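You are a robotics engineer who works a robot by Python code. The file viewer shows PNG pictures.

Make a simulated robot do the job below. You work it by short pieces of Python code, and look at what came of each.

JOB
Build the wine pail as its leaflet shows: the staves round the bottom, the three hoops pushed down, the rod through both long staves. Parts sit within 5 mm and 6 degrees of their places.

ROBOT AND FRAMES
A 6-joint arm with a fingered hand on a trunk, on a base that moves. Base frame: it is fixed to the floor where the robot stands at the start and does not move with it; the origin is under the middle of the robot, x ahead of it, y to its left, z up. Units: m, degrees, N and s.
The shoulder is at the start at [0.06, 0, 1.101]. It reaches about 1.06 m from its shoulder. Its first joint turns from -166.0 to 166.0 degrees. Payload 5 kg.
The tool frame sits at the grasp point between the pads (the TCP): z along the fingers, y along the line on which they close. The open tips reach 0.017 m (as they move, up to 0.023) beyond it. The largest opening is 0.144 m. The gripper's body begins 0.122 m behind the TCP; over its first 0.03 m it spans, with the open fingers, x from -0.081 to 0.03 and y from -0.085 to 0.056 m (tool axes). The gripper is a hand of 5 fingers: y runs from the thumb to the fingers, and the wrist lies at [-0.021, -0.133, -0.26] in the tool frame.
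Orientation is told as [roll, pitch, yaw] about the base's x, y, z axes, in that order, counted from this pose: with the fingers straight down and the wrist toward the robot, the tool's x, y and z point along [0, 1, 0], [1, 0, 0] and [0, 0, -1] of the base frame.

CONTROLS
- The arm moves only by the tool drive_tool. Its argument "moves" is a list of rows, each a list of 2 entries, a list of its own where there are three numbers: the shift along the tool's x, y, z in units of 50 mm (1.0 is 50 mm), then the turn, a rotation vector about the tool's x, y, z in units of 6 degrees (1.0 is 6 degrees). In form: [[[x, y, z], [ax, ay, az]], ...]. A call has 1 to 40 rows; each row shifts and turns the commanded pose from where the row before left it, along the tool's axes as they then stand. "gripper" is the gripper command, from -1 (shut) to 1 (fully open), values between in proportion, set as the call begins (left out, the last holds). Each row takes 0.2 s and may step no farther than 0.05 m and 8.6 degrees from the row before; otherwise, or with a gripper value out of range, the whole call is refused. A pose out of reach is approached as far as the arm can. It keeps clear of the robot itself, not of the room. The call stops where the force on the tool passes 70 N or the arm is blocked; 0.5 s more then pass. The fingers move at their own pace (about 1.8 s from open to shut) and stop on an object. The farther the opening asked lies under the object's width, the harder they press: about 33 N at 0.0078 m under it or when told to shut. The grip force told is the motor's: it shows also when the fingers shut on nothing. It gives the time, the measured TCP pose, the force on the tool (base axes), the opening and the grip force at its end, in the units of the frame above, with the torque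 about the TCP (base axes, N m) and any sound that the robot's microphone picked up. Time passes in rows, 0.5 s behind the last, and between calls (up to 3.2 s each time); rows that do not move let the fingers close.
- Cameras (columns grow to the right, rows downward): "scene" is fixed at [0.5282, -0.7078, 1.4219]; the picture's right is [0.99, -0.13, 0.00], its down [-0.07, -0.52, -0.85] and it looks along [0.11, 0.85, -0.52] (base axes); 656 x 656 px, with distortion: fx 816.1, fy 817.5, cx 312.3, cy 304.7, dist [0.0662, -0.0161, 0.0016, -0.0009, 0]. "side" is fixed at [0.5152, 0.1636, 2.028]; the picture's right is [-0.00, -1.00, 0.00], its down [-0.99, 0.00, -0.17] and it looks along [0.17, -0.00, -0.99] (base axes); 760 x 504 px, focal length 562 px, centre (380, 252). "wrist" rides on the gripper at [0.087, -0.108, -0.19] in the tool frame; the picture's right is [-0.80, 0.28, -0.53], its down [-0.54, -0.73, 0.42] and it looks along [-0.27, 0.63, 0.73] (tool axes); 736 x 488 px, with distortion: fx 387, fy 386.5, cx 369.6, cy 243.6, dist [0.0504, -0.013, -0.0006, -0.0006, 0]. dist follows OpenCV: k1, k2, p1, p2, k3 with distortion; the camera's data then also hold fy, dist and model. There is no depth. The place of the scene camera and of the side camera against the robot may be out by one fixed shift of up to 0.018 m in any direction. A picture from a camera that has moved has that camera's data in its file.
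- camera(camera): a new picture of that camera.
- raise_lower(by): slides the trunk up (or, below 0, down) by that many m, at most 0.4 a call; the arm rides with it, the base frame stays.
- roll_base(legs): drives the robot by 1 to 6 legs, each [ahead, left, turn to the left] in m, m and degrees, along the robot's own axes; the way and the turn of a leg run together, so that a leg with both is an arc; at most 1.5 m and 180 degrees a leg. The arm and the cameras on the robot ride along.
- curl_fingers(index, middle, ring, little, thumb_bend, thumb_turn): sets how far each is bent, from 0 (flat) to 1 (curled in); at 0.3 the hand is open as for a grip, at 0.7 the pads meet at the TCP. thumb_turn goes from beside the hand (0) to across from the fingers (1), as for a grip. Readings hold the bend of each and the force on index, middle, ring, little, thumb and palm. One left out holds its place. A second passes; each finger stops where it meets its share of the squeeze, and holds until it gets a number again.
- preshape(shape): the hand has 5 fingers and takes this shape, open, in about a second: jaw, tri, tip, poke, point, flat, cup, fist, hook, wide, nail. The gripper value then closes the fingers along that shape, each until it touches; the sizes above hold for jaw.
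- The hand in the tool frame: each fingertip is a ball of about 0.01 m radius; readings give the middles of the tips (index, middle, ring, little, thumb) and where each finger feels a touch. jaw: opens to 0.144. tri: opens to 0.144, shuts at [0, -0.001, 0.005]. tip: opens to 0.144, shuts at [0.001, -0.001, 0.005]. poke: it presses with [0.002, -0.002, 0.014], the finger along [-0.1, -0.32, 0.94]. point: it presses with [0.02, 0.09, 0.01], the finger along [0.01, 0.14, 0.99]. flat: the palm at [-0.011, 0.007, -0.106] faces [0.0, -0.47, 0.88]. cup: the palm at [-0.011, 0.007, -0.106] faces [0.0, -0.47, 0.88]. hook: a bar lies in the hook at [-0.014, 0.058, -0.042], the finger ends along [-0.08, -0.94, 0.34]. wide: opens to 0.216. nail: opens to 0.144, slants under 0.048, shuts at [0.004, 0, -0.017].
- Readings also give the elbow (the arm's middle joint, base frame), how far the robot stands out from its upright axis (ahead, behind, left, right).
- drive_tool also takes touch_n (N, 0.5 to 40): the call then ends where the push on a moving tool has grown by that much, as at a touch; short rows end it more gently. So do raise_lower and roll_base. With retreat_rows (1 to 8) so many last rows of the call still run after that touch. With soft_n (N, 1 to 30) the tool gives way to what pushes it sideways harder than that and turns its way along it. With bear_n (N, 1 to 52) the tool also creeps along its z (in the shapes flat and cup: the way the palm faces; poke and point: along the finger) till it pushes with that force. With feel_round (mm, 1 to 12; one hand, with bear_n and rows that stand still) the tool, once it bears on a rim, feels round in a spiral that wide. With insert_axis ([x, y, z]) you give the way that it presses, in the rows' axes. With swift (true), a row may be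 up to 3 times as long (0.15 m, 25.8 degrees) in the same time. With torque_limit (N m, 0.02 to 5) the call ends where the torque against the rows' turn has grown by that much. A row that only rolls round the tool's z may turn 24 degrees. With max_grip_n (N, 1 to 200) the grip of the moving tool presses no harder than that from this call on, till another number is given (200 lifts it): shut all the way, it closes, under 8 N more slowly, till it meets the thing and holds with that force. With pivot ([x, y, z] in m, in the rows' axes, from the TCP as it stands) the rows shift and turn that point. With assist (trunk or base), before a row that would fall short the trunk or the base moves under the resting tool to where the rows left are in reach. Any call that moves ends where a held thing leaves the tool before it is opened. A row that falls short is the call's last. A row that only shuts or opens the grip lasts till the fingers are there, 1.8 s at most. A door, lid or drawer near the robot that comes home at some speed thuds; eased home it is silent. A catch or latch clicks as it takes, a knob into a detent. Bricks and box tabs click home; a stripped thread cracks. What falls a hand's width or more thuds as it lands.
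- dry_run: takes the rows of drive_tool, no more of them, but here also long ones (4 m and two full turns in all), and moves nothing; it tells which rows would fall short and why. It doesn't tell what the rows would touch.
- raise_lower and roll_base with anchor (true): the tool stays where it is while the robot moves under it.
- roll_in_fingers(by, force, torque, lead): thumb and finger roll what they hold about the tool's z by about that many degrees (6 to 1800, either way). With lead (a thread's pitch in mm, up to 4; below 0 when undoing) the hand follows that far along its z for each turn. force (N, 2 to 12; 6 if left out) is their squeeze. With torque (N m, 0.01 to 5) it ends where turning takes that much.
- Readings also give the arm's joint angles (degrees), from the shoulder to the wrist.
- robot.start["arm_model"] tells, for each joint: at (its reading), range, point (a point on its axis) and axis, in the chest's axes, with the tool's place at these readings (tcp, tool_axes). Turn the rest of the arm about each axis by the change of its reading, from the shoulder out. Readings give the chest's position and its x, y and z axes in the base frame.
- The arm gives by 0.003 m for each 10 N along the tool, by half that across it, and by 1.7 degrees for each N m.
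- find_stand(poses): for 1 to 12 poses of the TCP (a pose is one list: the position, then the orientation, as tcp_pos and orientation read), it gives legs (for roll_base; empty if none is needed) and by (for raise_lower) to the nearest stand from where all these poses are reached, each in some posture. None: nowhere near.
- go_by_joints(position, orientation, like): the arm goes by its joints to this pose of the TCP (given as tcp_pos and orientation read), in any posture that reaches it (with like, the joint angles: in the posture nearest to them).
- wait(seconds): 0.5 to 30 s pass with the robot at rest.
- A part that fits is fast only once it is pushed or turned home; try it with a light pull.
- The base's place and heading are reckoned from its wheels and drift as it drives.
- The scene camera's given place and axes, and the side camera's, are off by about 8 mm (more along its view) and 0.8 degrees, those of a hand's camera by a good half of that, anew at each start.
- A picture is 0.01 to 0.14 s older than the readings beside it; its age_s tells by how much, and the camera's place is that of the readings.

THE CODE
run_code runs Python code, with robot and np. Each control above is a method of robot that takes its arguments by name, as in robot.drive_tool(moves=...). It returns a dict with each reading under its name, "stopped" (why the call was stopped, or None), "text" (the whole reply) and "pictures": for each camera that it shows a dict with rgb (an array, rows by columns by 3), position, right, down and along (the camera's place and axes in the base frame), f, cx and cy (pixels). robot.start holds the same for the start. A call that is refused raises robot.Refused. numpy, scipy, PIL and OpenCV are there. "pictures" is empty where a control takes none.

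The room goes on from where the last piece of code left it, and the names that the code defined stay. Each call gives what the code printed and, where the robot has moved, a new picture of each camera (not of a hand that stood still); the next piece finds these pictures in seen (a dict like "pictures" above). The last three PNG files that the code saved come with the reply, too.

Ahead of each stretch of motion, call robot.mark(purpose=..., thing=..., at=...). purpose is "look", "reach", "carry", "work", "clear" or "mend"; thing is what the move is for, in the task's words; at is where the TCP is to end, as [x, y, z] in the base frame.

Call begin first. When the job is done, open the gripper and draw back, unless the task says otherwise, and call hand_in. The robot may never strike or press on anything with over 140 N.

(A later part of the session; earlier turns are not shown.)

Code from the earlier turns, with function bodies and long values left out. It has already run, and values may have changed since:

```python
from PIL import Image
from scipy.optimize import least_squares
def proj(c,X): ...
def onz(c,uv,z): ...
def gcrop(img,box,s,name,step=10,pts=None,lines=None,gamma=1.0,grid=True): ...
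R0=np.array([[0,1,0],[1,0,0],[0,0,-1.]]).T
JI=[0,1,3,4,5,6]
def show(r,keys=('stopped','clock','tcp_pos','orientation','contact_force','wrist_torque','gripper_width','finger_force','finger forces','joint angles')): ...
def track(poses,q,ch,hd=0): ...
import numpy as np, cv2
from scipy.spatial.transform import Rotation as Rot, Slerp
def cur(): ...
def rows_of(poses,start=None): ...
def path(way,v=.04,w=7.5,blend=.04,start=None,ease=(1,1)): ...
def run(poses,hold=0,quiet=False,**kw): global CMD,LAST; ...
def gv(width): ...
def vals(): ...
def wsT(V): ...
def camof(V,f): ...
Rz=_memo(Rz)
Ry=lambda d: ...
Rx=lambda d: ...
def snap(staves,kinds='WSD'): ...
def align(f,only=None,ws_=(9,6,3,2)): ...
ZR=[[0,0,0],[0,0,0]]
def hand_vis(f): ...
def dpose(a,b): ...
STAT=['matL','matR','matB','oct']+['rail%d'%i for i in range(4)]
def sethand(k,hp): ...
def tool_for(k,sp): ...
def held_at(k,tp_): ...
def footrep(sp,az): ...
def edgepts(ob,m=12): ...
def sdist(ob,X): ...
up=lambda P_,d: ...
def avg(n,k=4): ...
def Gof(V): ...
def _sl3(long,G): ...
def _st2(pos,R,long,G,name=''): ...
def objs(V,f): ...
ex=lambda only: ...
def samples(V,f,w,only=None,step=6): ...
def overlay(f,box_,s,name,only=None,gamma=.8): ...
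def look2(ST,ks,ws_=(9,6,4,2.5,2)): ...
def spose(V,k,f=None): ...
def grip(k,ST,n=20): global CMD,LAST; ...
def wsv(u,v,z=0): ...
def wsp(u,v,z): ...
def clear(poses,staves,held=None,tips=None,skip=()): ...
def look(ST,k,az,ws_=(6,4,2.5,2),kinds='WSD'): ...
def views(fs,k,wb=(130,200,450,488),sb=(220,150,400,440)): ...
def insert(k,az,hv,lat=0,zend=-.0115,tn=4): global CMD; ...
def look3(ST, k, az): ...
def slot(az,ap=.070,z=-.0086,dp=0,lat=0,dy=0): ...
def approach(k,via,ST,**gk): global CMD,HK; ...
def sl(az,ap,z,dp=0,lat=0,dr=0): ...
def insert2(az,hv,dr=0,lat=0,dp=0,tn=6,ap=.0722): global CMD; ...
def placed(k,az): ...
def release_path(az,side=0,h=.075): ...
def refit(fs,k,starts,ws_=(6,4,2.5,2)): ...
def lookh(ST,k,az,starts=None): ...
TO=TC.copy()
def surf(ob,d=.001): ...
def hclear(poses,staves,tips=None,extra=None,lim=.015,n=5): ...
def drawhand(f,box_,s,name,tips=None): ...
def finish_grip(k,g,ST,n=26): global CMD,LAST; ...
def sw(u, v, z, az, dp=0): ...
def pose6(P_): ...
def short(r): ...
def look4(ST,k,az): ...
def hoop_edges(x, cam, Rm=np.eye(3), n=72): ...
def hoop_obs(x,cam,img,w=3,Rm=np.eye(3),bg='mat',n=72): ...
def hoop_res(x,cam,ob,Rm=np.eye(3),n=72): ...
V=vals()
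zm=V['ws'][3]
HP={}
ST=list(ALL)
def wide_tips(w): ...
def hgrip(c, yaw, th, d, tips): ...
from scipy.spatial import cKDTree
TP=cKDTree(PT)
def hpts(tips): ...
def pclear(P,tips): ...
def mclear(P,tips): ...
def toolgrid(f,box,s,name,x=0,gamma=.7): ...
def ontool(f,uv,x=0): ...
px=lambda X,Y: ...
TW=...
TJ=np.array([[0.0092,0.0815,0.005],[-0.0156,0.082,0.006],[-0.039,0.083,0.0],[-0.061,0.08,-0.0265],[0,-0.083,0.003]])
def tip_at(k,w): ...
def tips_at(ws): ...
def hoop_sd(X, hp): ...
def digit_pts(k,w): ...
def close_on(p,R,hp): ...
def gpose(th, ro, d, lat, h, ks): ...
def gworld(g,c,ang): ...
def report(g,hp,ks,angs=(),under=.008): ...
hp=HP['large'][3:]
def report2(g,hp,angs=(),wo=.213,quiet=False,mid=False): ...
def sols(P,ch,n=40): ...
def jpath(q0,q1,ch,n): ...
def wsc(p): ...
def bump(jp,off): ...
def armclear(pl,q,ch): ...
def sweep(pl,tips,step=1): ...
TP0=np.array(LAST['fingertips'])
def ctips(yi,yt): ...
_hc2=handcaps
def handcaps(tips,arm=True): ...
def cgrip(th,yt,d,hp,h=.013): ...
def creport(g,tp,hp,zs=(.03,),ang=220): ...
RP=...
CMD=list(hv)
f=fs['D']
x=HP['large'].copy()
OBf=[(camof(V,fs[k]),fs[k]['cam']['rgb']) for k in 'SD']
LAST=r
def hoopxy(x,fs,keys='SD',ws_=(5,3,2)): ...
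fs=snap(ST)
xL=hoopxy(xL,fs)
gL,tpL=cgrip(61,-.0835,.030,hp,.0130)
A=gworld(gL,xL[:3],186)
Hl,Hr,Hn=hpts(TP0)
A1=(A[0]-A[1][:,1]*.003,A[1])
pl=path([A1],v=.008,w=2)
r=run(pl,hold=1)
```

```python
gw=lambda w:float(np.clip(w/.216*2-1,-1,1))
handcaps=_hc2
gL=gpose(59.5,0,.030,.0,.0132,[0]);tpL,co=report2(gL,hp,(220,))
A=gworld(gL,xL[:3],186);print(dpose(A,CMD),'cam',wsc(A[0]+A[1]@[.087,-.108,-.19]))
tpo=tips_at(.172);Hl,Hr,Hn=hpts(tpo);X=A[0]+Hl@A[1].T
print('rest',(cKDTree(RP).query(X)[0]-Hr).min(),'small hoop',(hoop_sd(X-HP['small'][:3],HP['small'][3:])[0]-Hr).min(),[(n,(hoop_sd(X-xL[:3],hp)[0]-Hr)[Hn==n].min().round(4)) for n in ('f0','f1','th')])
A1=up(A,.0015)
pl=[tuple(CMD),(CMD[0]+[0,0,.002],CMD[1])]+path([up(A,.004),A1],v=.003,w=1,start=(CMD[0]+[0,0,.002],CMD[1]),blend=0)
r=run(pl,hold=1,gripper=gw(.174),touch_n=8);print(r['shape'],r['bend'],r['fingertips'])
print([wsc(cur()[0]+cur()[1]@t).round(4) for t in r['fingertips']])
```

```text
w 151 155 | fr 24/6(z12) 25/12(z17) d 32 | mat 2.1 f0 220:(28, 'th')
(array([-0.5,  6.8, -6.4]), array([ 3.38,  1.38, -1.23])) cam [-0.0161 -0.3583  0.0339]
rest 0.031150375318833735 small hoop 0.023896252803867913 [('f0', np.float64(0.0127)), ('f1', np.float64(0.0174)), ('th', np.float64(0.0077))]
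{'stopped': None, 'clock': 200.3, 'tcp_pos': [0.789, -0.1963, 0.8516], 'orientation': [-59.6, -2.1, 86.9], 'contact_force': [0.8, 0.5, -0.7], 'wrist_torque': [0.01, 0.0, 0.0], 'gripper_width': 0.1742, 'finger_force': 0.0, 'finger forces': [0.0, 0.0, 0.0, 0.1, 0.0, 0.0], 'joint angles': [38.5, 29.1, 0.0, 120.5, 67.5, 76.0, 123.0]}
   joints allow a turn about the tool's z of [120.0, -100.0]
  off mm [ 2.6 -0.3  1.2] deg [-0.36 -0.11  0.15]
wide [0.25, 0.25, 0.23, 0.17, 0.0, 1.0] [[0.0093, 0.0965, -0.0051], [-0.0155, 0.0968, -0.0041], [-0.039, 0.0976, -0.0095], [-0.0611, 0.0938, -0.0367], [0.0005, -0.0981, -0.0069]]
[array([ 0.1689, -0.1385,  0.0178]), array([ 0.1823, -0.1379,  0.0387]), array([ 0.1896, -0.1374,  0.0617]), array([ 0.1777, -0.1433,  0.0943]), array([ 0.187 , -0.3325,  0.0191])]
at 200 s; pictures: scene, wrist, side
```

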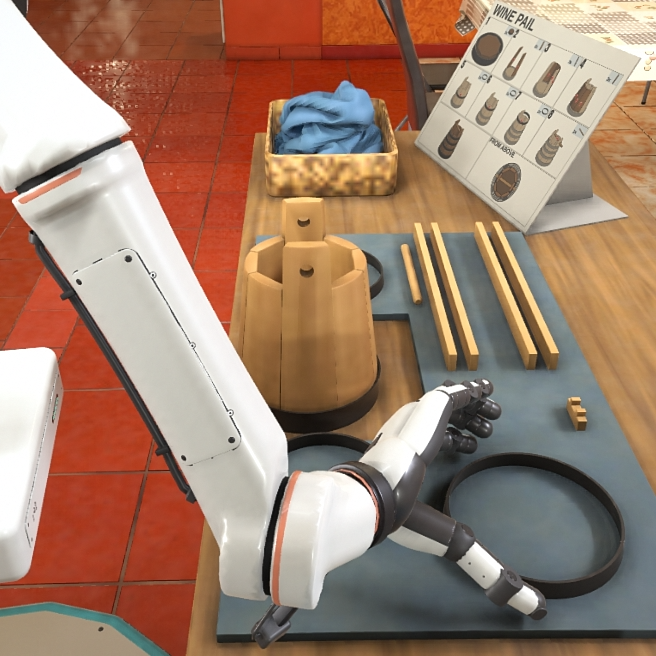

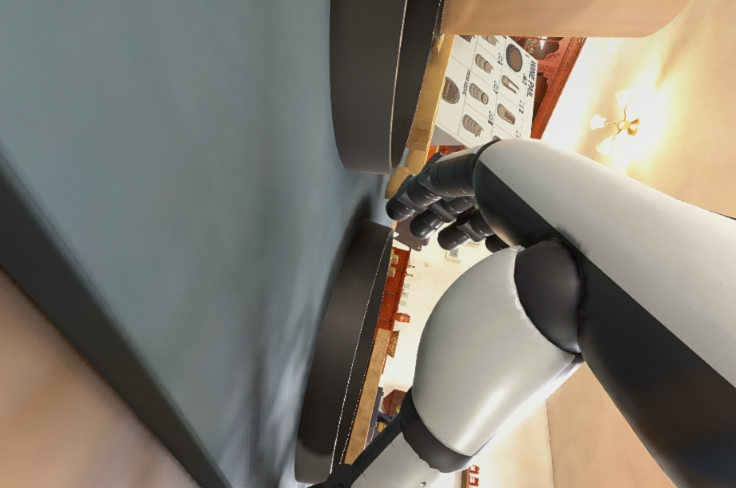

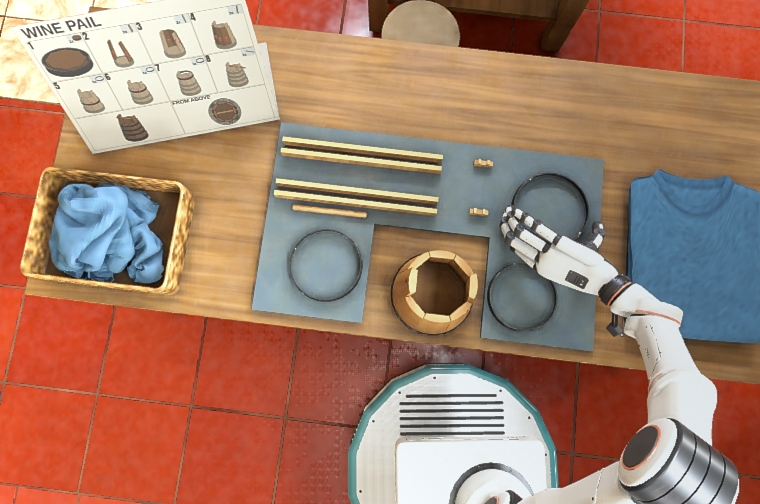

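```python
robot.mark(purpose='reach',thing='large hoop',at=A[0].tolist())
r=run([A,A,A],hold=3,gripper=gw(.141),max_grip_n=30);print(r['shape'],r['bend'],r['fingertips'])
print([wsc(cur()[0]+cur()[1]@t).round(4) for t in r['fingertips']])
```

```text
{'stopped': 'stopped in row 6: the held thing left the tool; the commanded pose is now the measured one', 'clock': 202.1, 'tcp_pos': [0.7894, -0.1963, 0.8511], 'orientation': [-59.6, -2.1, 87.0], 'contact_force': [-0.1, 0.7, -0.3], 'wrist_torque': [0.0, -0.02, 0.0], 'gripper_width': 0.1377, 'finger_force': 0.0, 'finger forces': [0.0, 0.1, 0.0, 0.1, 0.1, 0.0], 'joint angles': [38.5, 29.2, 0.0, 120.4, 67.5, 76.0, 123.0]}
   mean force [-0.33, 0.08, 0.84]
   joints allow a turn about the tool's z of [120.0, -100.0]
   stopped in row 6 the held thing left the tool; the commanded pose is now the measured one
  off mm [ 3.  -0.3  2.2] deg [-0.36 -0.11  0.25]
wide [0.29, 0.31, 0.31, 0.31, 0.33, 0.98] [[0.0092, 0.0814, 0.0037], [-0.0158, 0.0805, 0.0064], [-0.0389, 0.081, 0.0008], [-0.0612, 0.0781, -0.0256], [-0.0009, -0.082, 0.0036]]
[array([ 0.178 , -0.1527,  0.0124]), array([ 0.193 , -0.1532,  0.0325]), array([ 0.1999, -0.153 ,  0.0553]), array([ 0.1888, -0.158 ,  0.0877]), array([ 0.196 , -0.3154,  0.0151])]
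at 202 s; pictures: scene, wrist, side
```

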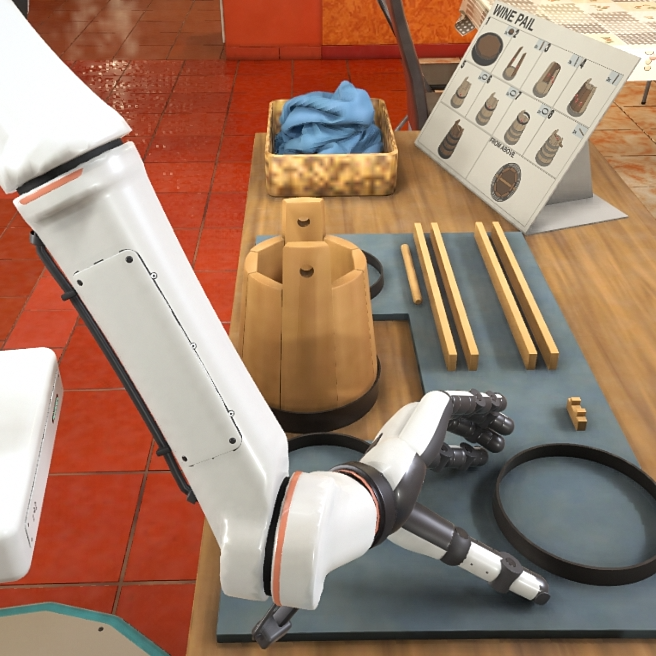

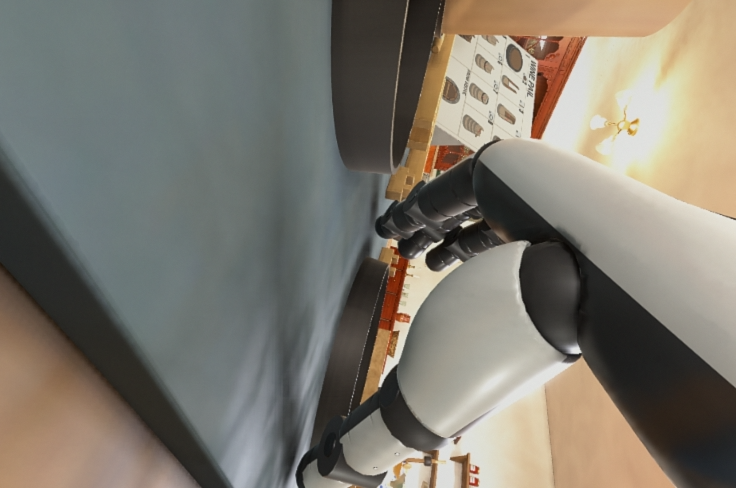

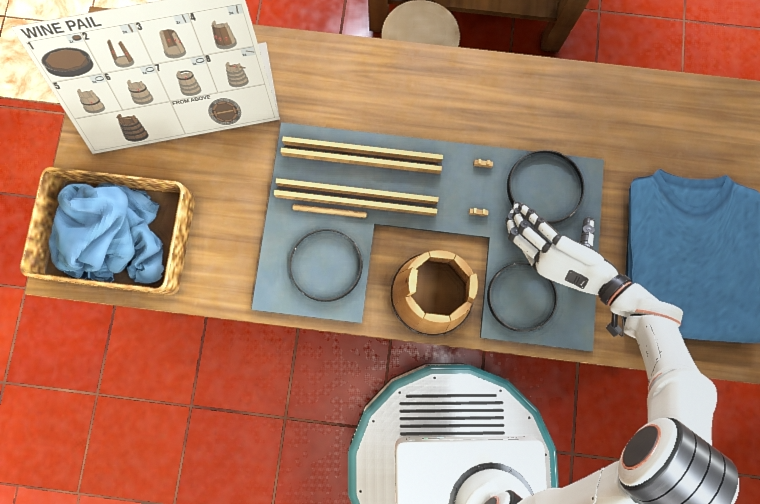

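```python
fs=snap(ST);x=xL.copy();x[:3]=wsp(.262,-.222,0)
c=camof(V,fs['D']);x[:2]=onz(c,[(546,187)],zm+.009)[0][:2];xL=hoopxy(x,fs,ws_=(7,5,3,2));print(wsc(xL[:3]),xL[:2]-HP['large'][:2])
# refined shape-mode paths
_tip0=tip_at
W3=[.144,.174,.213];T174=np.array([[0.0093,0.0965,-0.0051],[-0.0155,0.0968,-0.0041],[-0.039,0.0976,-0.0095],[-0.0611,0.0938,-0.0367],[0.0003,-0.0981,-0.0069]])
def tip_at(k,w):
    if w<=.144: return _tip0(k,w)
    return np.array([np.interp(w,W3,[TJ[k][j],T174[k][j],TW[k][j]]) for j in range(3)])
IDX=np.array([[.012,.122,-.019],[.0113,.113,-.0122],[.0105,.1023,-.0055],[.01,.0982,-.0030],[.0092,.0815,.005],[.009,.01,.006]])
def idx_at(y): return np.array([np.interp(y,IDX[::-1,1],IDX[::-1,j]) for j in range(3)])
def mtips(yi,wt): t=TP0.copy();t[0]=idx_at(yi);t[4]=tip_at(4,wt);return t
def dpts(tp,nm,n=16):
    cs=[c for c in handcaps(tp,False) if c[3]==nm];return np.array([A+(B-A)*t for A,B,r_,n_ in cs for t in np.linspace(0,1,n)]),np.repeat([c[2] for c in cs],n)
def contact(g,tp,nm,hp):
    X,r_=dpts(tp,nm);d,N,C=hoop_sd(g[0]+X@g[1].T,hp);j=(d-r_).argmin();return (d-r_)[j],C[j],N[j]
def fitgrip(th,tp,d,hp,hi=.013,ht=.013):
    # tips tp fixed; shift sideways so both gaps are equal; returns pose, gap
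    a=tp[0]-tp[4];Lc=np.linalg.norm(a);a/=Lc;m=(tp[0]+tp[4])/2;zt=np.array([0,0,1.])-a*a[2];zt/=np.linalg.norm(zt);B=np.c_[np.cross(a,zt),a,zt]
    R=Rx(-np.degrees(np.arcsin((hi-ht)/Lc)))@np.diag([1.,-1,-1])@Ry(-th)@B.T;lat=0
    for i in range(4):
        g=(np.array([d,lat,(hi+ht)/2])-R@m,R);ci,ct=contact(g,tp,'f0',hp),contact(g,tp,'th',hp);lat+=(ci[0]-ct[0])/2
    return g,ci,ct
from scipy.optimize import brentq
def design(th,d,hp,tipf,lo,hi_,**k):
    s=brentq(lambda s:fitgrip(th,tipf(s),d,hp,**k)[1][0],lo,hi_,xtol=1e-4);tp=tipf(s);g,ci,ct=fitgrip(th,tp,d,hp,**k)
    u=ci[1]-ct[1];u/=np.linalg.norm(u);fr=[np.degrees(np.arccos(abs(c[2]@u))) for c in (ci,ct)];dd=np.hypot(*((ci[1]+ct[1])/2)[:2])
    return g,tp,s,fr,dd,ci,ct
def reach(g,tp,ang=220,m=.0008):
    Hl,Hr,Hn=hpts(tp)
    for z in np.arange(.17,.02,-.003):
        P=gworld(g,wsp(0,0,z),ang);d=TP.query(P[0]+Hl@P[1].T,distance_upper_bound=.04)[0]-Hr
        if d.min()<m: return round(z*1e3),str(Hn[d.argmin()])
    return 0,''
def drep(D,ang=220):
    g,tp,s,fr,dd,ci,ct=D;Hl,Hr,Hn=hpts(tp);z=(g[0]+Hl@g[1].T)[:,2]-Hr
    return 's %.3f fr %.0f %.0f el %.0f %.0f d %.0f cam %.0f reach %s'%(s,*fr,np.degrees(np.arcsin(ci[2][2])),np.degrees(np.arcsin(ct[2][2])),dd*1e3,z[Hn=='cam'].min()*1e3,reach(g,tp,ang))
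for th in (50,60):
  for wt in (.144,.13,.115):
    for d in (.005,.012,.019):
        try: print(th,wt,d,drep(design(th,d,hp,lambda y:mtips(y,wt),.07,.122)))
        except Exception as e: print(th,wt,d,'x')
```

```text
[ 0.2612 -0.2191  0.    ] [ 0.0657 -0.0107]
50 0.144 0.005 s 0.109 fr 47 27 el 46 25 d 16 cam 45 reach (86, 'f0')
50 0.144 0.012 s 0.104 fr 49 24 el 47 18 d 22 cam 45 reach (68, 'f2')
50 0.144 0.019 s 0.099 fr 27 26 el 20 18 d 25 cam 45 reach (56, 'f2')
50 0.13 0.005 s 0.116 fr 45 26 el 43 24 d 16 cam 45 reach (98, 'f0')
50 0.13 0.012 s 0.112 fr 47 23 el 45 17 d 22 cam 45 reach (77, 'f2')
50 0.13 0.019 s 0.106 fr 50 23 el 46 11 d 28 cam 45 reach (68, 'f2')
50 0.115 0.005 x
50 0.115 0.012 s 0.120 fr 44 18 el 42 10 d 21 cam 45 reach (83, 'f2')
50 0.115 0.019 s 0.114 fr 47 20 el 44 6 d 27 cam 45 reach (80, 'f2')
60 0.144 0.005 s 0.112 fr 38 29 el 35 25 d 20 cam 9 reach (74, 'f2')
60 0.144 0.012 s 0.107 fr 31 26 el 26 20 d 24 cam 8 reach (50, 'f3')
60 0.144 0.019 s 0.101 fr 34 26 el 27 15 d 30 cam 8 reach (44, 'f3')
60 0.13 0.005 s 0.119 fr 41 28 el 39 24 d 21 cam 9 reach (80, 'f2')
60 0.13 0.012 s 0.114 fr 34 22 el 30 14 d 24 cam 8 reach (74, 'f2')
60 0.13 0.019 s 0.108 fr 33 23 el 26 9 d 29 cam 8 reach (50, 'f3')
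60 0.115 0.005 x
60 0.115 0.012 s 0.122 fr 37 22 el 33 13 d 25 cam 9 reach (83, 'f2')
60 0.115 0.019 s 0.116 fr 30 21 el 24 6 d 28 cam 8 reach (74, 'f2')
at 202 s; pictures: none, as the robot has not moved
```

```python
HP['large']=xL.copy()
def wgrip(hp,p=-2,h=.0118):
    # hoop frame (bottom centre), grip on the -x side, tool y toward the centre
    R=Ry(p)@R0;rm=hp[0]-hp[1]/2+hp[3]*(1-h/hp[2]);return np.array([-rm,0,h])-R@np.array([0,-.0005,.0048]),R
def hworld(g,c,yaw,tilt=0): Q=Rz(float(V['ws'][2]+yaw))@Ry(tilt);return np.array(c)+Q@g[0],Q@g[1]
gW=wgrip(hp);A=hworld(gW,xL[:3],-8);preA=up(A,.045)
q=np.array(LAST['joint angles'])[JI];ch=np.array(LAST['chest position']);q0=track([tuple(CMD)],q,ch)[0][:6]
qA=[s for s in sols(preA,ch,12) if s[4]>0][0][:6];print(q0.round(),qA.round())
for off in ((0,0,0),(.02,-.03,.04),(.03,-.05,.06)):
    w_=bump(jpath(q0,qA,ch,40),off);w_[-1]=preA;pl=path(w_,v=.04,w=8.2,blend=0)
    T,m=armclear(pl,q,ch);print(off,len(pl),m,np.abs(np.diff(T[:,:6],axis=0)).max(0).round(1));print(sweep(pl,TO))
```

```text
[ 39.  29. 120.  67.  76. 123.] [ 14.  10. 119.  -8.  13.   2.]
(0, 0, 0) 33 122 [0.8 0.6 0.  2.5 2.1 4.1]
[(125, -5), (118, -9), (111, -15), (105, -20), (101, -24), (100, -29), (97, -34), (93, -37), (90, -40), (87, -42), (86, -43), (87, -45), (91, -47), (96, -48), (103, -47), (111, -46), (117, -44), (122, -42), (127, -39), (124, -36), (121, -31), (120, -27), (120, -21), (121, -14), (123, -9), (126, -4), (123, 3), (109, 10), (95, 18), (81, 27), (69, 36), (60, 43), (56, 46)]
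(0.02, -0.03, 0.04) 33 122 [1.1 0.8 0.6 3.3 2.7 4.3]
[(127, -3), (123, -5), (120, -6), (118, -7), (117, -7), (119, -9), (121, -10), (120, -10), (120, -10), (120, -9), (121, -8), (123, -8), (127, -9), (133, -9), (139, -8), (147, -6), (155, -4), (161, -2), (165, -1), (160, 2), (156, 4), (153, 7), (151, 10), (149, 14), (148, 16), (149, 19), (146, 22), (128, 26), (110, 30), (92, 35), (75, 41), (62, 45), (56, 46)]
(0.03, -0.05, 0.06) 33 122 [1.3 0.9 1.  3.7 3.2 4.6]
[(128, -2), (126, -2), (125, -1), (126, 0), (128, 1), (131, 1), (135, 2), (136, 3), (138, 5), (140, 7), (142, 9), (145, 10), (150, 10), (156, 11), (163, 12), (171, 14), (179, 16), (185, 17), (187, 19), (182, 20), (178, 22), (173, 24), (170, 26), (167, 29), (164, 29), (162, 30), (160, 32), (139, 34), (119, 36), (98, 39), (78, 43), (63, 46), (56, 46)]
at 202 s; pictures: none, as the robot has not moved
```

```python
for yaw in (-20,-35,-50):
    A=hworld(gW,xL[:3],yaw);print(yaw,[s.round(2) for s in sols(A,ch,12) if s[4]>0],sweep([A,up(A,.1)],TO))
A=hworld(gW,xL[:3],-40);preA=up(A,.04);qA=[s for s in sols(preA,ch,12) if s[4]>0][0][:6]
jp=jpath(q0,qA,ch,40);s_=np.linspace(0,1,41)[1:];s_=s_*s_*(3-2*s_)*.6+s_*.4
w_=[(CMD[0]*(1-t)+preA[0]*t+np.array([0,0,.085])*np.sin(np.pi*t)**.6,R) for (p,R),t in zip(jp,s_)];w_[-1]=preA
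pl=path(w_,v=.025,w=8.2,blend=0)
T,m=armclear(pl,q,ch);print(len(pl),m,np.abs(np.diff(T[:,:6],axis=0)).max(0).round(1),T[::4].round(1));print(sweep(pl,TO));print(sweep(pl[:8],TJ))
print(robot.dry_run(moves=rows_of(pl))['text'])
```

```text
-20 [array([  8.23,  15.4 , 120.24, -64.28,  16.04,  70.75,   0.03])] [(44, 1), (102, 101)]
-35 [array([  1.61,  18.56, 115.69, -69.63,  32.48,  83.96,   0.06])] [(48, 1), (110, 101)]
-50 [array([ -3.16,  23.95, 107.59, -68.18,  48.64,  88.75,   0.09])] [(54, 1), (111, 101)]
30 60 [1.7 1.6 3.3 7.8 5.  3.8] [[ 38.5  27.9 119.5  65.   76.  124.7   0.    0.1]
 [ 35.6  24.4 107.4  36.9  80.8 126.8   0.    0.1]
 [ 30.2  24.7  95.6  12.7  88.8 117.3   0.    0.1]
 [ 23.8  25.1  87.9  -6.6  92.9 102.6   0.    0.1]
 [ 17.1  24.   86.1 -21.2  89.5  87.9   0.    0.1]
 [ 10.5  21.1  90.4 -32.2  78.4  76.5   0.    0.1]
 [  4.5  17.4  99.4 -43.   61.6  70.2   0.    0.1]
 [  0.1  15.8 110.9 -61.1  43.1  75.    0.    0.1]]
[(130, 7), (131, 20), (131, 31), (130, 40), (130, 47), (130, 54), (133, 60), (136, 65), (141, 70), (141, 74), (140, 78), (141, 82), (142, 85), (145, 88), (148, 90), (152, 92), (157, 93), (162, 94), (163, 94), (165, 94), (167, 92), (168, 91), (159, 88), (150, 85), (140, 81), (128, 77), (113, 71), (96, 63), (80, 51), (70, 41)]
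[(111, 10), (108, 20), (104, 27), (102, 31), (102, 34), (104, 37), (105, 39), (104, 41)]
every row is in reach
fingertips at the last pose, as now bent (base frame): [[0.873, -0.187, 0.886], [0.854, -0.203, 0.884], [0.837, -0.219, 0.889], [0.819, -0.231, 0.916], [0.756, -0.072, 0.881]]
at 202 s; pictures: scene, wrist, side
```

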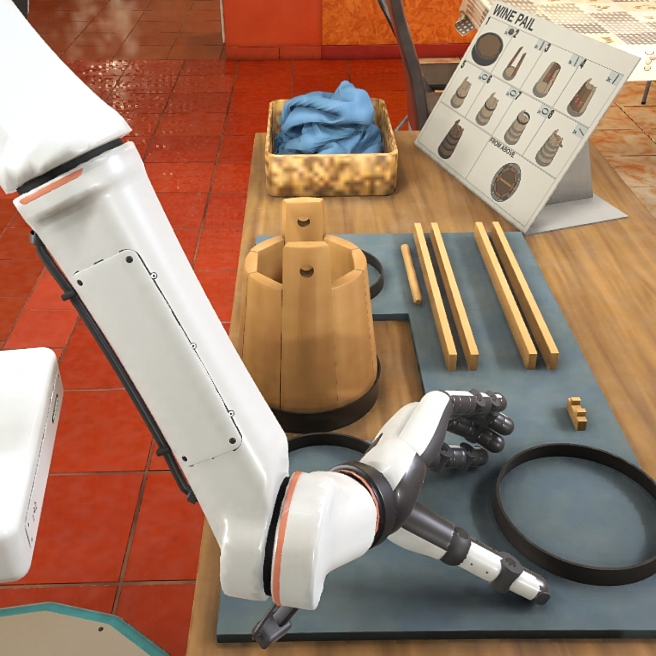

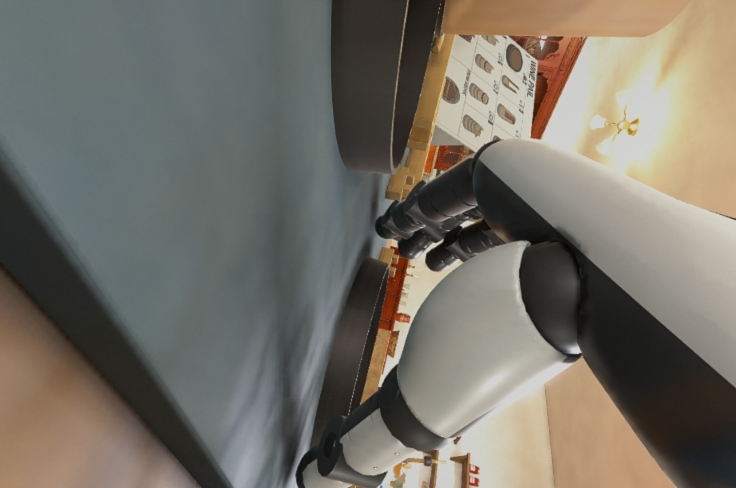

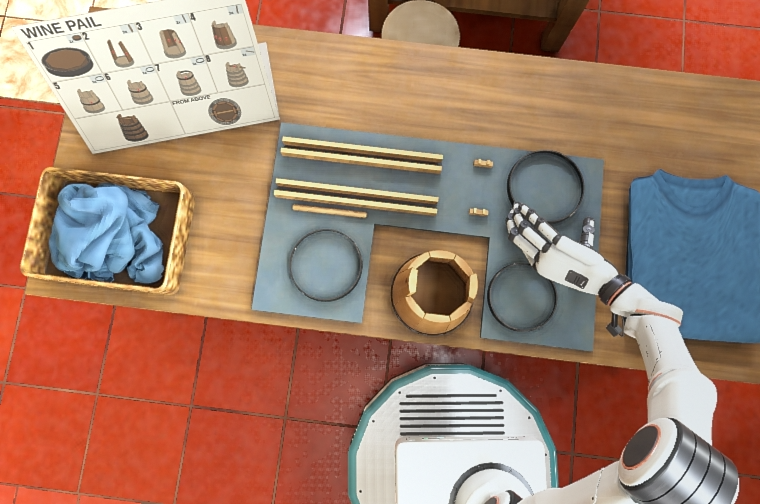

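```python
for yaw in (-25,-32,-40):
    A_=hworld(gW,xL[:3],yaw);print(yaw,armclear([up(A_,.04),A_],qA,ch)[1])
A=hworld(gW,xL[:3],-32);preA=up(A,.04);qA=[s for s in sols(preA,ch,12) if s[4]>0][0][:6]
jp=jpath(q0,qA,ch,40)
w_=[(CMD[0]*(1-t)+preA[0]*t+np.array([0,0,.085])*np.sin(np.pi*t)**.6,R) for (p,R),t in zip(jp,s_)];w_[-1]=preA
pl=path(w_,v=.025,w=8.2,blend=0);T,m=armclear(pl,q,ch);print(len(pl),m,np.abs(np.diff(T[:,:6],axis=0)).max(0).round(1),sweep(pl,TO))
tx=robot.dry_run(moves=rows_of(pl))['text'];assert 'every row is in reach' in tx and m>40
robot.mark(purpose='reach',thing='large hoop',at=A[0].tolist())
r=robot.preshape(shape='tri');LAST=r
r=run(pl[:4],quiet=True) if False else None
r=run(pl,hold=1,gripper=gv(.028));print(short(LAST),r['fingertips'])
fs=snap(ST);align(fs['W'],only=STAT);hv=hand_vis(fs['W']);print(dpose(hv,CMD),dpose(hv,cur()))
c=camof(vals(),fs['W']);L=[proj(c,np.r_[e[0],e[0][:1]]) for nm in ('large',) for e in hoop_edges(HP[nm],c)]
gcrop(fs['W']['cam']['rgb'],(200,130,520,450),3,'h.png',lines=L,grid=False,gamma=.6)
```

```text
-25 56
-32 41
-40 35
30 65 [1.6 1.8 3.1 7.7 5.1 3.9] [(130, 7), (131, 20), (130, 31), (130, 40), (130, 47), (131, 54), (133, 60), (137, 65), (141, 69), (140, 73), (139, 77), (140, 81), (143, 84), (146, 87), (150, 89), (156, 90), (162, 91), (165, 92), (167, 92), (170, 93), (172, 92), (166, 90), (158, 87), (150, 85), (140, 81), (129, 77), (115, 71), (99, 63), (85, 52), (76, 41)]
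{'stopped': None, 'clock': 209.8, 'tcp_pos': [0.804, -0.1396, 0.8868], 'orientation': [-0.1, -1.9, -39.4], 'contact_force': [-1.2, 0.1, -0.5], 'wrist_torque': [-0.02, 0.02, -0.03], 'gripper_width': 0.0287, 'finger_force': 0.1, 'finger forces': [0.0, 0.0, 0.1, 0.0, 0.0, 0.0], 'joint angles': [2.6, 13.9, 0.0, 115.6, -61.7, 32.5, 71.8]}
   joints allow a turn about the tool's z of [190.0, -10.0]
  off mm [-0.5  1.  -1.7] deg [-0.01  0.14  0.17]
[] [[0.012, 0.024, 0.0066], [-0.0121, 0.0245, 0.0052], [-0.0344, -0.0108, -0.0775], [-0.0525, -0.0125, -0.0884], [-0.001, -0.0258, 0.0039]]
n144 [ 0.0004 -0.0002 -0.0002 -0.0003 -0.0009 -0.0003] 11 0.09
(array([-1.5,  1.4, -1.7]), array([-0.01,  0.04,  0.12])) (array([-1.1,  0.4,  0.1]), array([ 0.  , -0.1 , -0.05]))
at 210 s; pictures: scene, wrist, side, h.png
```

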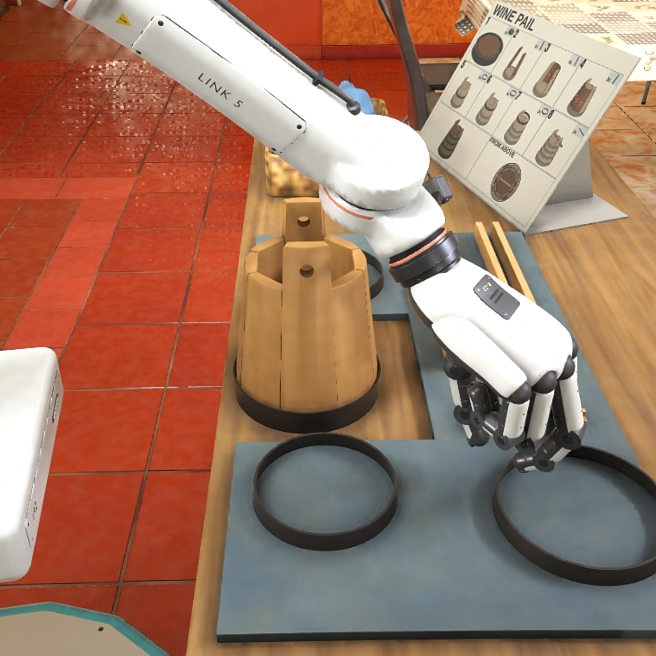

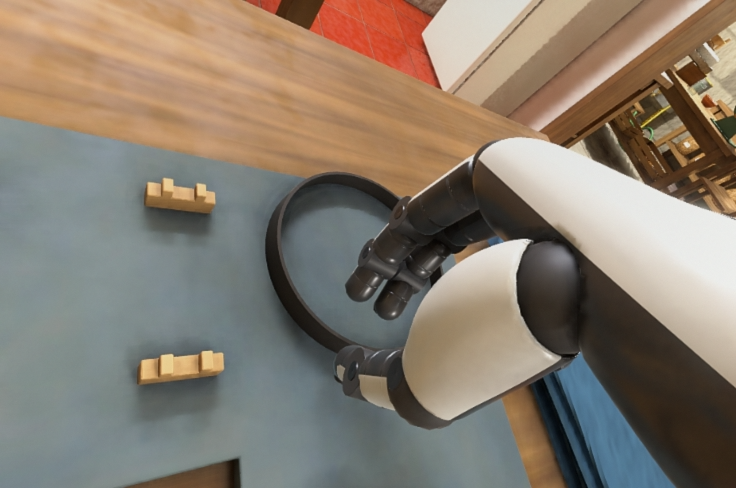

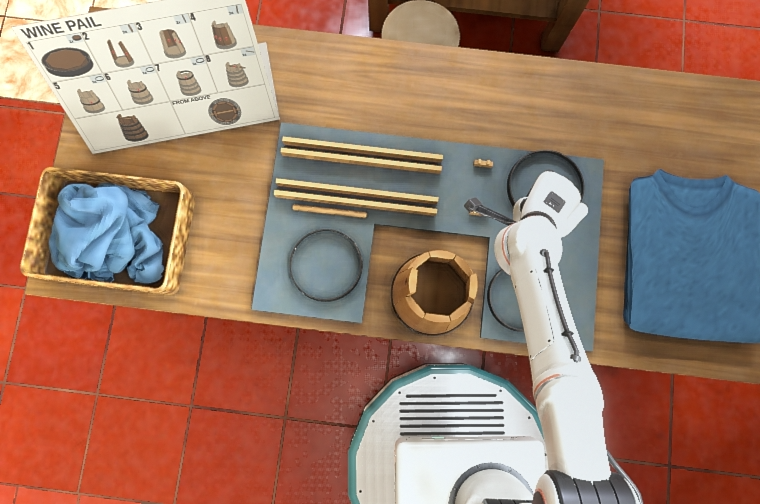

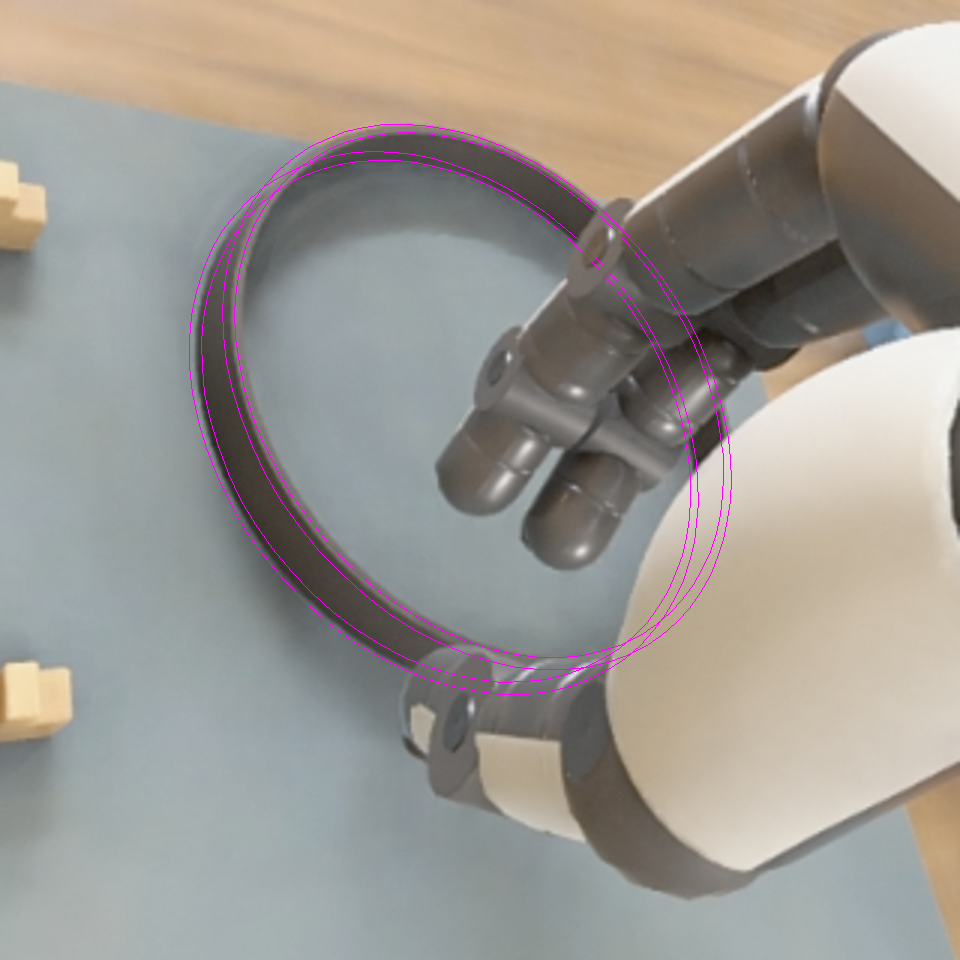

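```python
CMD=[hv[0],CMD[1]]
e1=up(A,.005)
r=run(path([e1],v=.015,ease=(1,1)),quiet=True)
print([wsc(cur()[0]+cur()[1]@t).round(4) for t in r['fingertips']])
r=run(path([up(A,.0003)],v=.002,ease=(0,1)),touch_n=3)
print([wsc(cur()[0]+cur()[1]@t).round(4) for t in r['fingertips']])
r=robot.drive_tool(moves=[ZR,ZR,ZR],gripper=-1,max_grip_n=33);LAST=r;show(r);print(r['fingertips'])
```

```text
[array([ 0.2209, -0.1806,  0.0165]), array([ 0.2085, -0.2013,  0.018 ]), array([ 0.1644, -0.1998,  0.0994]), array([ 0.153 , -0.214 ,  0.1103]), array([ 0.1718, -0.1651,  0.0175])]
{'stopped': "stopped in row 4: the force on the tool changed by as much as was asked; the commanded pose now lies on the row's line, as far along as the tool got", 'clock': 212.5, 'tcp_pos': [0.8046, -0.1399, 0.8498], 'orientation': [-0.1, -2.0, -39.7], 'contact_force': [-0.4, 0.5, 0.8], 'wrist_torque': [0.01, -0.04, 0.01], 'gripper_width': 0.028, 'finger_force': 0.2, 'finger forces': [0.0, 0.1, 0.0, 0.1, 0.3, 0.0], 'joint angles': [2.7, 17.6, 0.0, 116.6, -68.6, 29.5, 81.3]}
   touch [None, None, None, None, [0.0052, -0.0282, 0.0181]]
   joints allow a turn about the tool's z of [190.0, -20.0]
   stopped in row 4 the force on the tool changed by as much as was asked; the commanded pose now lies on the row's line, as far along as the tool got
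  off mm [0.1 0.7 1. ] deg [-0.08  0.06 -0.13]
[array([ 0.2205, -0.1789,  0.0121]), array([ 0.208 , -0.1995,  0.0136]), array([ 0.1639, -0.198 ,  0.095 ]), array([ 0.1525, -0.2122,  0.1059]), array([ 0.1729, -0.1628,  0.0128])]
{'stopped': None, 'clock': 214.4, 'tcp_pos': [0.8045, -0.14, 0.8495], 'orientation': [-0.1, -2.0, -39.7], 'contact_force': [-0.6, 0.4, 0.5], 'wrist_torque': [-0.06, 0.01, 0.01], 'gripper_width': 0.0, 'finger_force': 33.1, 'finger forces': [17.8, 16.5, 0.0, 0.1, 31.5, 0.0], 'joint angles': [2.7, 17.7, 0.0, 116.6, -68.8, 29.5, 81.4]}
   mean force [0.05, 0.01, 0.09]
   touch [[0.0149, -0.0007, 0.0034], [-0.0153, -0.0007, 0.0049], None, None, [-0.0005, -0.004, 0.0051]]
   joints allow a turn about the tool's z of [190.0, -20.0]
[[0.0132, 0.005, 0.0057], [-0.0133, 0.0066, 0.0062], [-0.0349, -0.0095, -0.0857], [-0.0503, -0.0096, -0.0944], [-0.0001, -0.0123, 0.0039]]
at 214 s; pictures: scene, wrist, side
```

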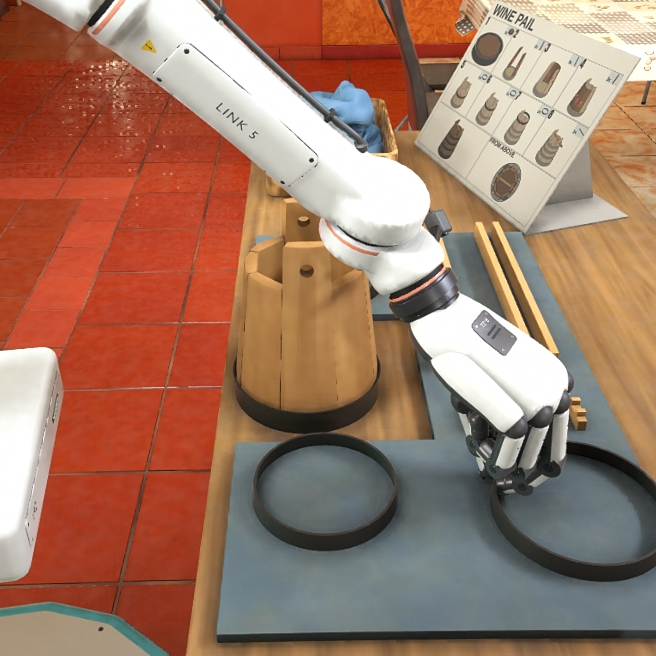

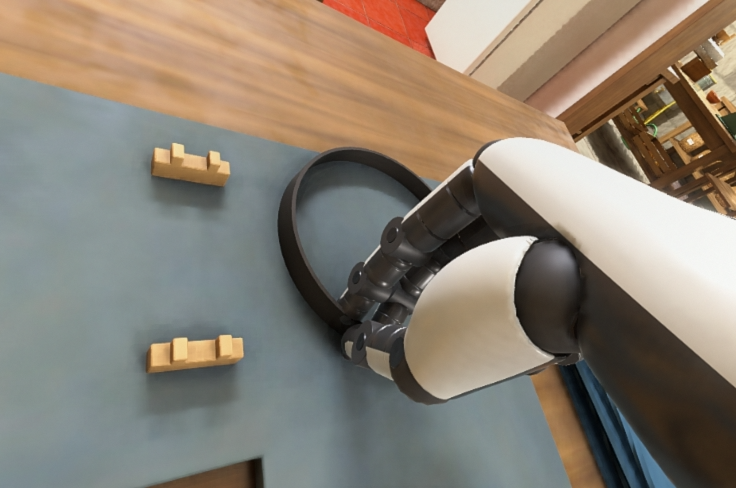

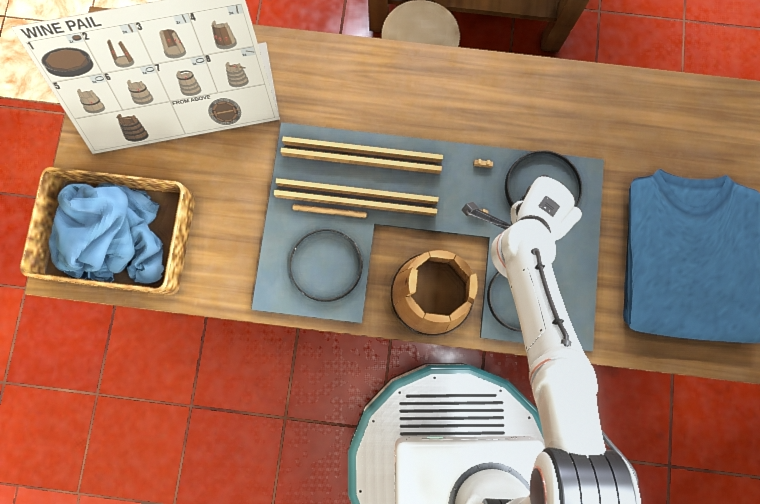

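```python
def occl_hand(cam,hp_,tips,P,extra=.004):
    Hl,Hr,Hn=hpts(tips);m=Hn!='cam' if np.linalg.norm(cam['position']-hp_[0])<.3 else Hn==Hn
    X=(hp_[0]+Hl@hp_[1].T)[m]-cam['position'];r_=Hr[m]+extra+.006*np.isin(Hn[m],['palm','wrist']);D=P-cam['position'];Ln=np.linalg.norm(D,axis=1);D=D/Ln[:,None]
    t=D@X.T;dist=np.sqrt(np.maximum((X**2).sum(1)[None]-t**2,0))
    return ((dist<r_[None])&(t<Ln[:,None]+.01)&(t>0)).any(1)
def occl_pail(cam,P,m=.002):
    o=wsp(0,0,0);D=cam['position']-P;D/=np.linalg.norm(D,axis=1)[:,None];X=P[:,None]+D[:,None]*np.arange(.012,.3,.004)[None,:,None]
    r_=np.hypot(X[...,0]-o[0],X[...,1]-o[1]);z=X[...,2]-o[2];Y=(X-o)@wsT(V)[1]
    return (((z<.1606+m)|((z<.209+m)&(np.abs(Y[...,0])<.024)&(np.abs(Y[...,1])>.044)))&(r_<.066+.1173*(.1606-z)+m*(z>.12)-.001)).any(1)
def hoop6(fs,c0,Rm0,hp,keys='WSD',ws_=(7,4,2.5,2),prior=(.004,.1),hand=None,verbose=True,n=120):
    y=np.zeros(5);mk_=lambda y:(np.r_[c0+y[:3],hp],Rot.from_rotvec([y[3],y[4],0]).as_matrix()@Rm0)
    for w in ws_:
        x,Rm=mk_(y);OB=[]
        for k in keys:
            f=fs[k];c=camof(vals(),f);o=hoop_obs(x,c,f['cam']['rgb'],w,Rm,None,n)
            if not len(o): continue
            E=np.array([e[0] for e in hoop_edges(x,c,Rm,n)]);P=E[o[:,0].astype(int),o[:,1].astype(int)]
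            o=o[~occl_hand(c,hand or (f['st']['p'],f['st']['R']),np.array(f['st']['tips']),P)&~occl_pail(c,P)]
            if len(o)>4: OB.append((c,o,k))
        def rs(y):
            x,Rm=mk_(y);return np.concatenate([(hoop_res(x,c,o,Rm,n)-BIAS[k])*(.8 if k!='D' else .5) for c,o,k in OB]+[y[:3]/prior[0]*.5,y[3:]/prior[1]*.5])
        y=least_squares(rs,y,loss='cauchy',f_scale=.4,x_scale=[.001]*3+[.01]*2).x
    x,Rm=mk_(y)
    if verbose: print([(k,len(o),np.median(hoop_res(x,c,o,Rm,n)).round(2),np.median(np.abs(hoop_res(x,c,o,Rm,n)-BIAS[k])).round(2)) for c,o,k in OB],'centre',(wsc(x[:3])*1e3).round(1),'normal(deg u,v)',np.degrees(Rm[:,2]@wsT(V)[1])[:2].round(1))
    return x[:3],Rm
BIAS={'W':.2,'S':.2,'D':.2}
def hview(fs,c0,Rm,hp,wb,sb,s=3):
    ims=[]
    for k,b in (('W',wb),('S',sb)):
        c=camof(vals(),fs[k]);L=[]
        for P,m,e,T in hoop_edges(np.r_[c0,hp],c,Rm,90):
            uv=proj(c,P);L+=[[uv[i],uv[(i+1)%90]] for i in range(0,90,2) if m[i]]
        gcrop(fs[k]['cam']['rgb'],b,s,'t_.png',lines=L,grid=False,gamma=.65);ims.append(Image.open('t_.png').copy())
    im=Image.new('RGB',(ims[0].width+ims[1].width,max(i.height for i in ims)));im.paste(ims[0],(0,0));im.paste(ims[1],(ims[0].width,0));im.save('v.png');import os;os.remove('t_.png')
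fs=snap(ST);hv=hand_vis(fs['W']);print(dpose(hv,CMD))
c0,Rm=hoop6(fs,xL[:3]+wsv(-.003,.002,.002),np.eye(3),hp);hview(fs,c0,Rm,hp,(250,120,480,370),(470,410,656,600))
INH=(hv[1].T@(c0-hv[0]),hv[1].T@Rm);print(INH[0],INH[1][:,2])
```

```text
(array([-0.6,  0.9,  0.2]), array([0.14, 0.06, 0.12]))
[('W', 83, np.float64(0.2), np.float64(0.29)), ('S', 123, np.float64(0.25), np.float64(0.46)), ('D', 129, np.float64(0.57), np.float64(0.4))] centre [ 258.9 -214.6    0. ] normal(deg u,v) [ 0.6 -0. ]
[0.0017 0.0762 0.0206] [ 0.0045  0.0409 -0.9992]
at 214 s; pictures: v.png
```

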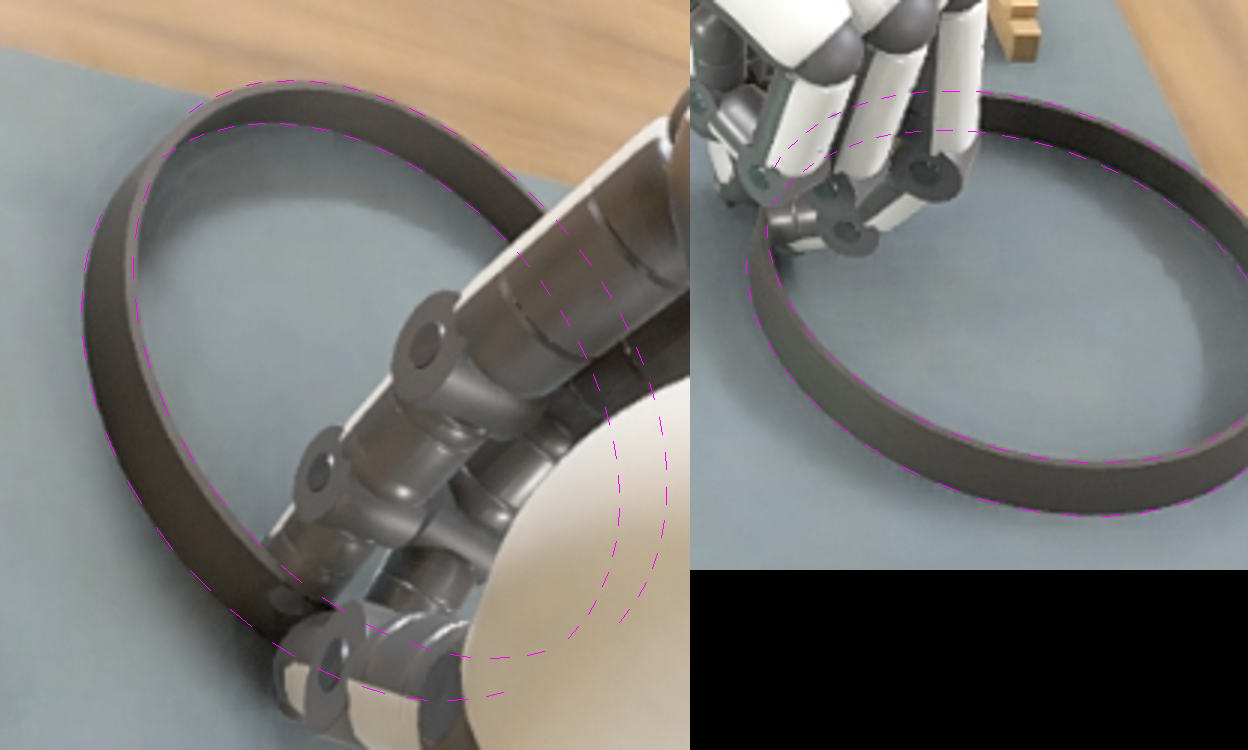

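```python
robot.mark(purpose='carry',thing='large hoop',at=hworld(gW,wsp(0,0,.16),0)[0].tolist())
P=(CMD[0]+wsv(-.004,.002,.06),CMD[1])
r=run(path([P],v=.02),hold=1);print(r['fingertips'])
fs=snap(ST);hv=hand_vis(fs['W'])
best=None
for dr in (0,5,10):
    Rq=hv[1]@Rx(-dr);print(dr,end=' ');c0,Rm=hoop6(fs,hv[0]+hv[1]@[0,0,.005]+Rq@(INH[0]-[0,0,.005]),Rq@INH[1],hp)
hview(fs,c0,Rm,hp,(250,120,480,370),(470,340,656,580))
```

```text
{'stopped': None, 'clock': 215.9, 'tcp_pos': [0.8006, -0.138, 0.9103], 'orientation': [-0.1, -1.9, -39.7], 'contact_force': [-1.0, 0.7, -1.5], 'wrist_torque': [0.05, 0.07, 0.03], 'gripper_width': 0.0, 'finger_force': 32.3, 'finger forces': [20.0, 17.9, 0.0, 0.0, 33.3, 0.0], 'joint angles': [2.6, 11.3, 0.0, 114.9, -57.6, 35.0, 65.9]}
   touch [[0.0143, -0.001, 0.0037], [-0.0155, -0.0003, 0.0037], None, None, [0.0004, -0.0042, 0.005]]
   joints allow a turn about the tool's z of [190.0, -10.0]
  off mm [-0.3 -0.6  0.5] deg [0.06 0.08 0.  ]
[[0.0132, 0.005, 0.0057], [-0.0142, 0.008, 0.0055], [-0.035, -0.0067, -0.0931], [-0.0529, -0.0079, -0.1], [-0.0001, -0.0123, 0.0039]]
0 [('W', 100, np.float64(0.07), np.float64(0.2)), ('S', 119, np.float64(0.21), np.float64(0.26)), ('D', 130, np.float64(0.48), np.float64(0.3))] centre [ 254.  -213.5   57.6] normal(deg u,v) [ 2.5 -1.9]
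5 [('W', 101, np.float64(0.07), np.float64(0.2)), ('S', 119, np.float64(0.21), np.float64(0.25)), ('D', 130, np.float64(0.48), np.float64(0.3))] centre [ 254.  -213.5   57.6] normal(deg u,v) [ 2.5 -1.9]
10 [('W', 102, np.float64(0.08), np.float64(0.21)), ('S', 119, np.float64(0.21), np.float64(0.25)), ('D', 130, np.float64(0.48), np.float64(0.3))] centre [ 254.  -213.5   57.6] normal(deg u,v) [ 2.5 -1.9]
at 216 s; pictures: scene, wrist, side, v.png
```

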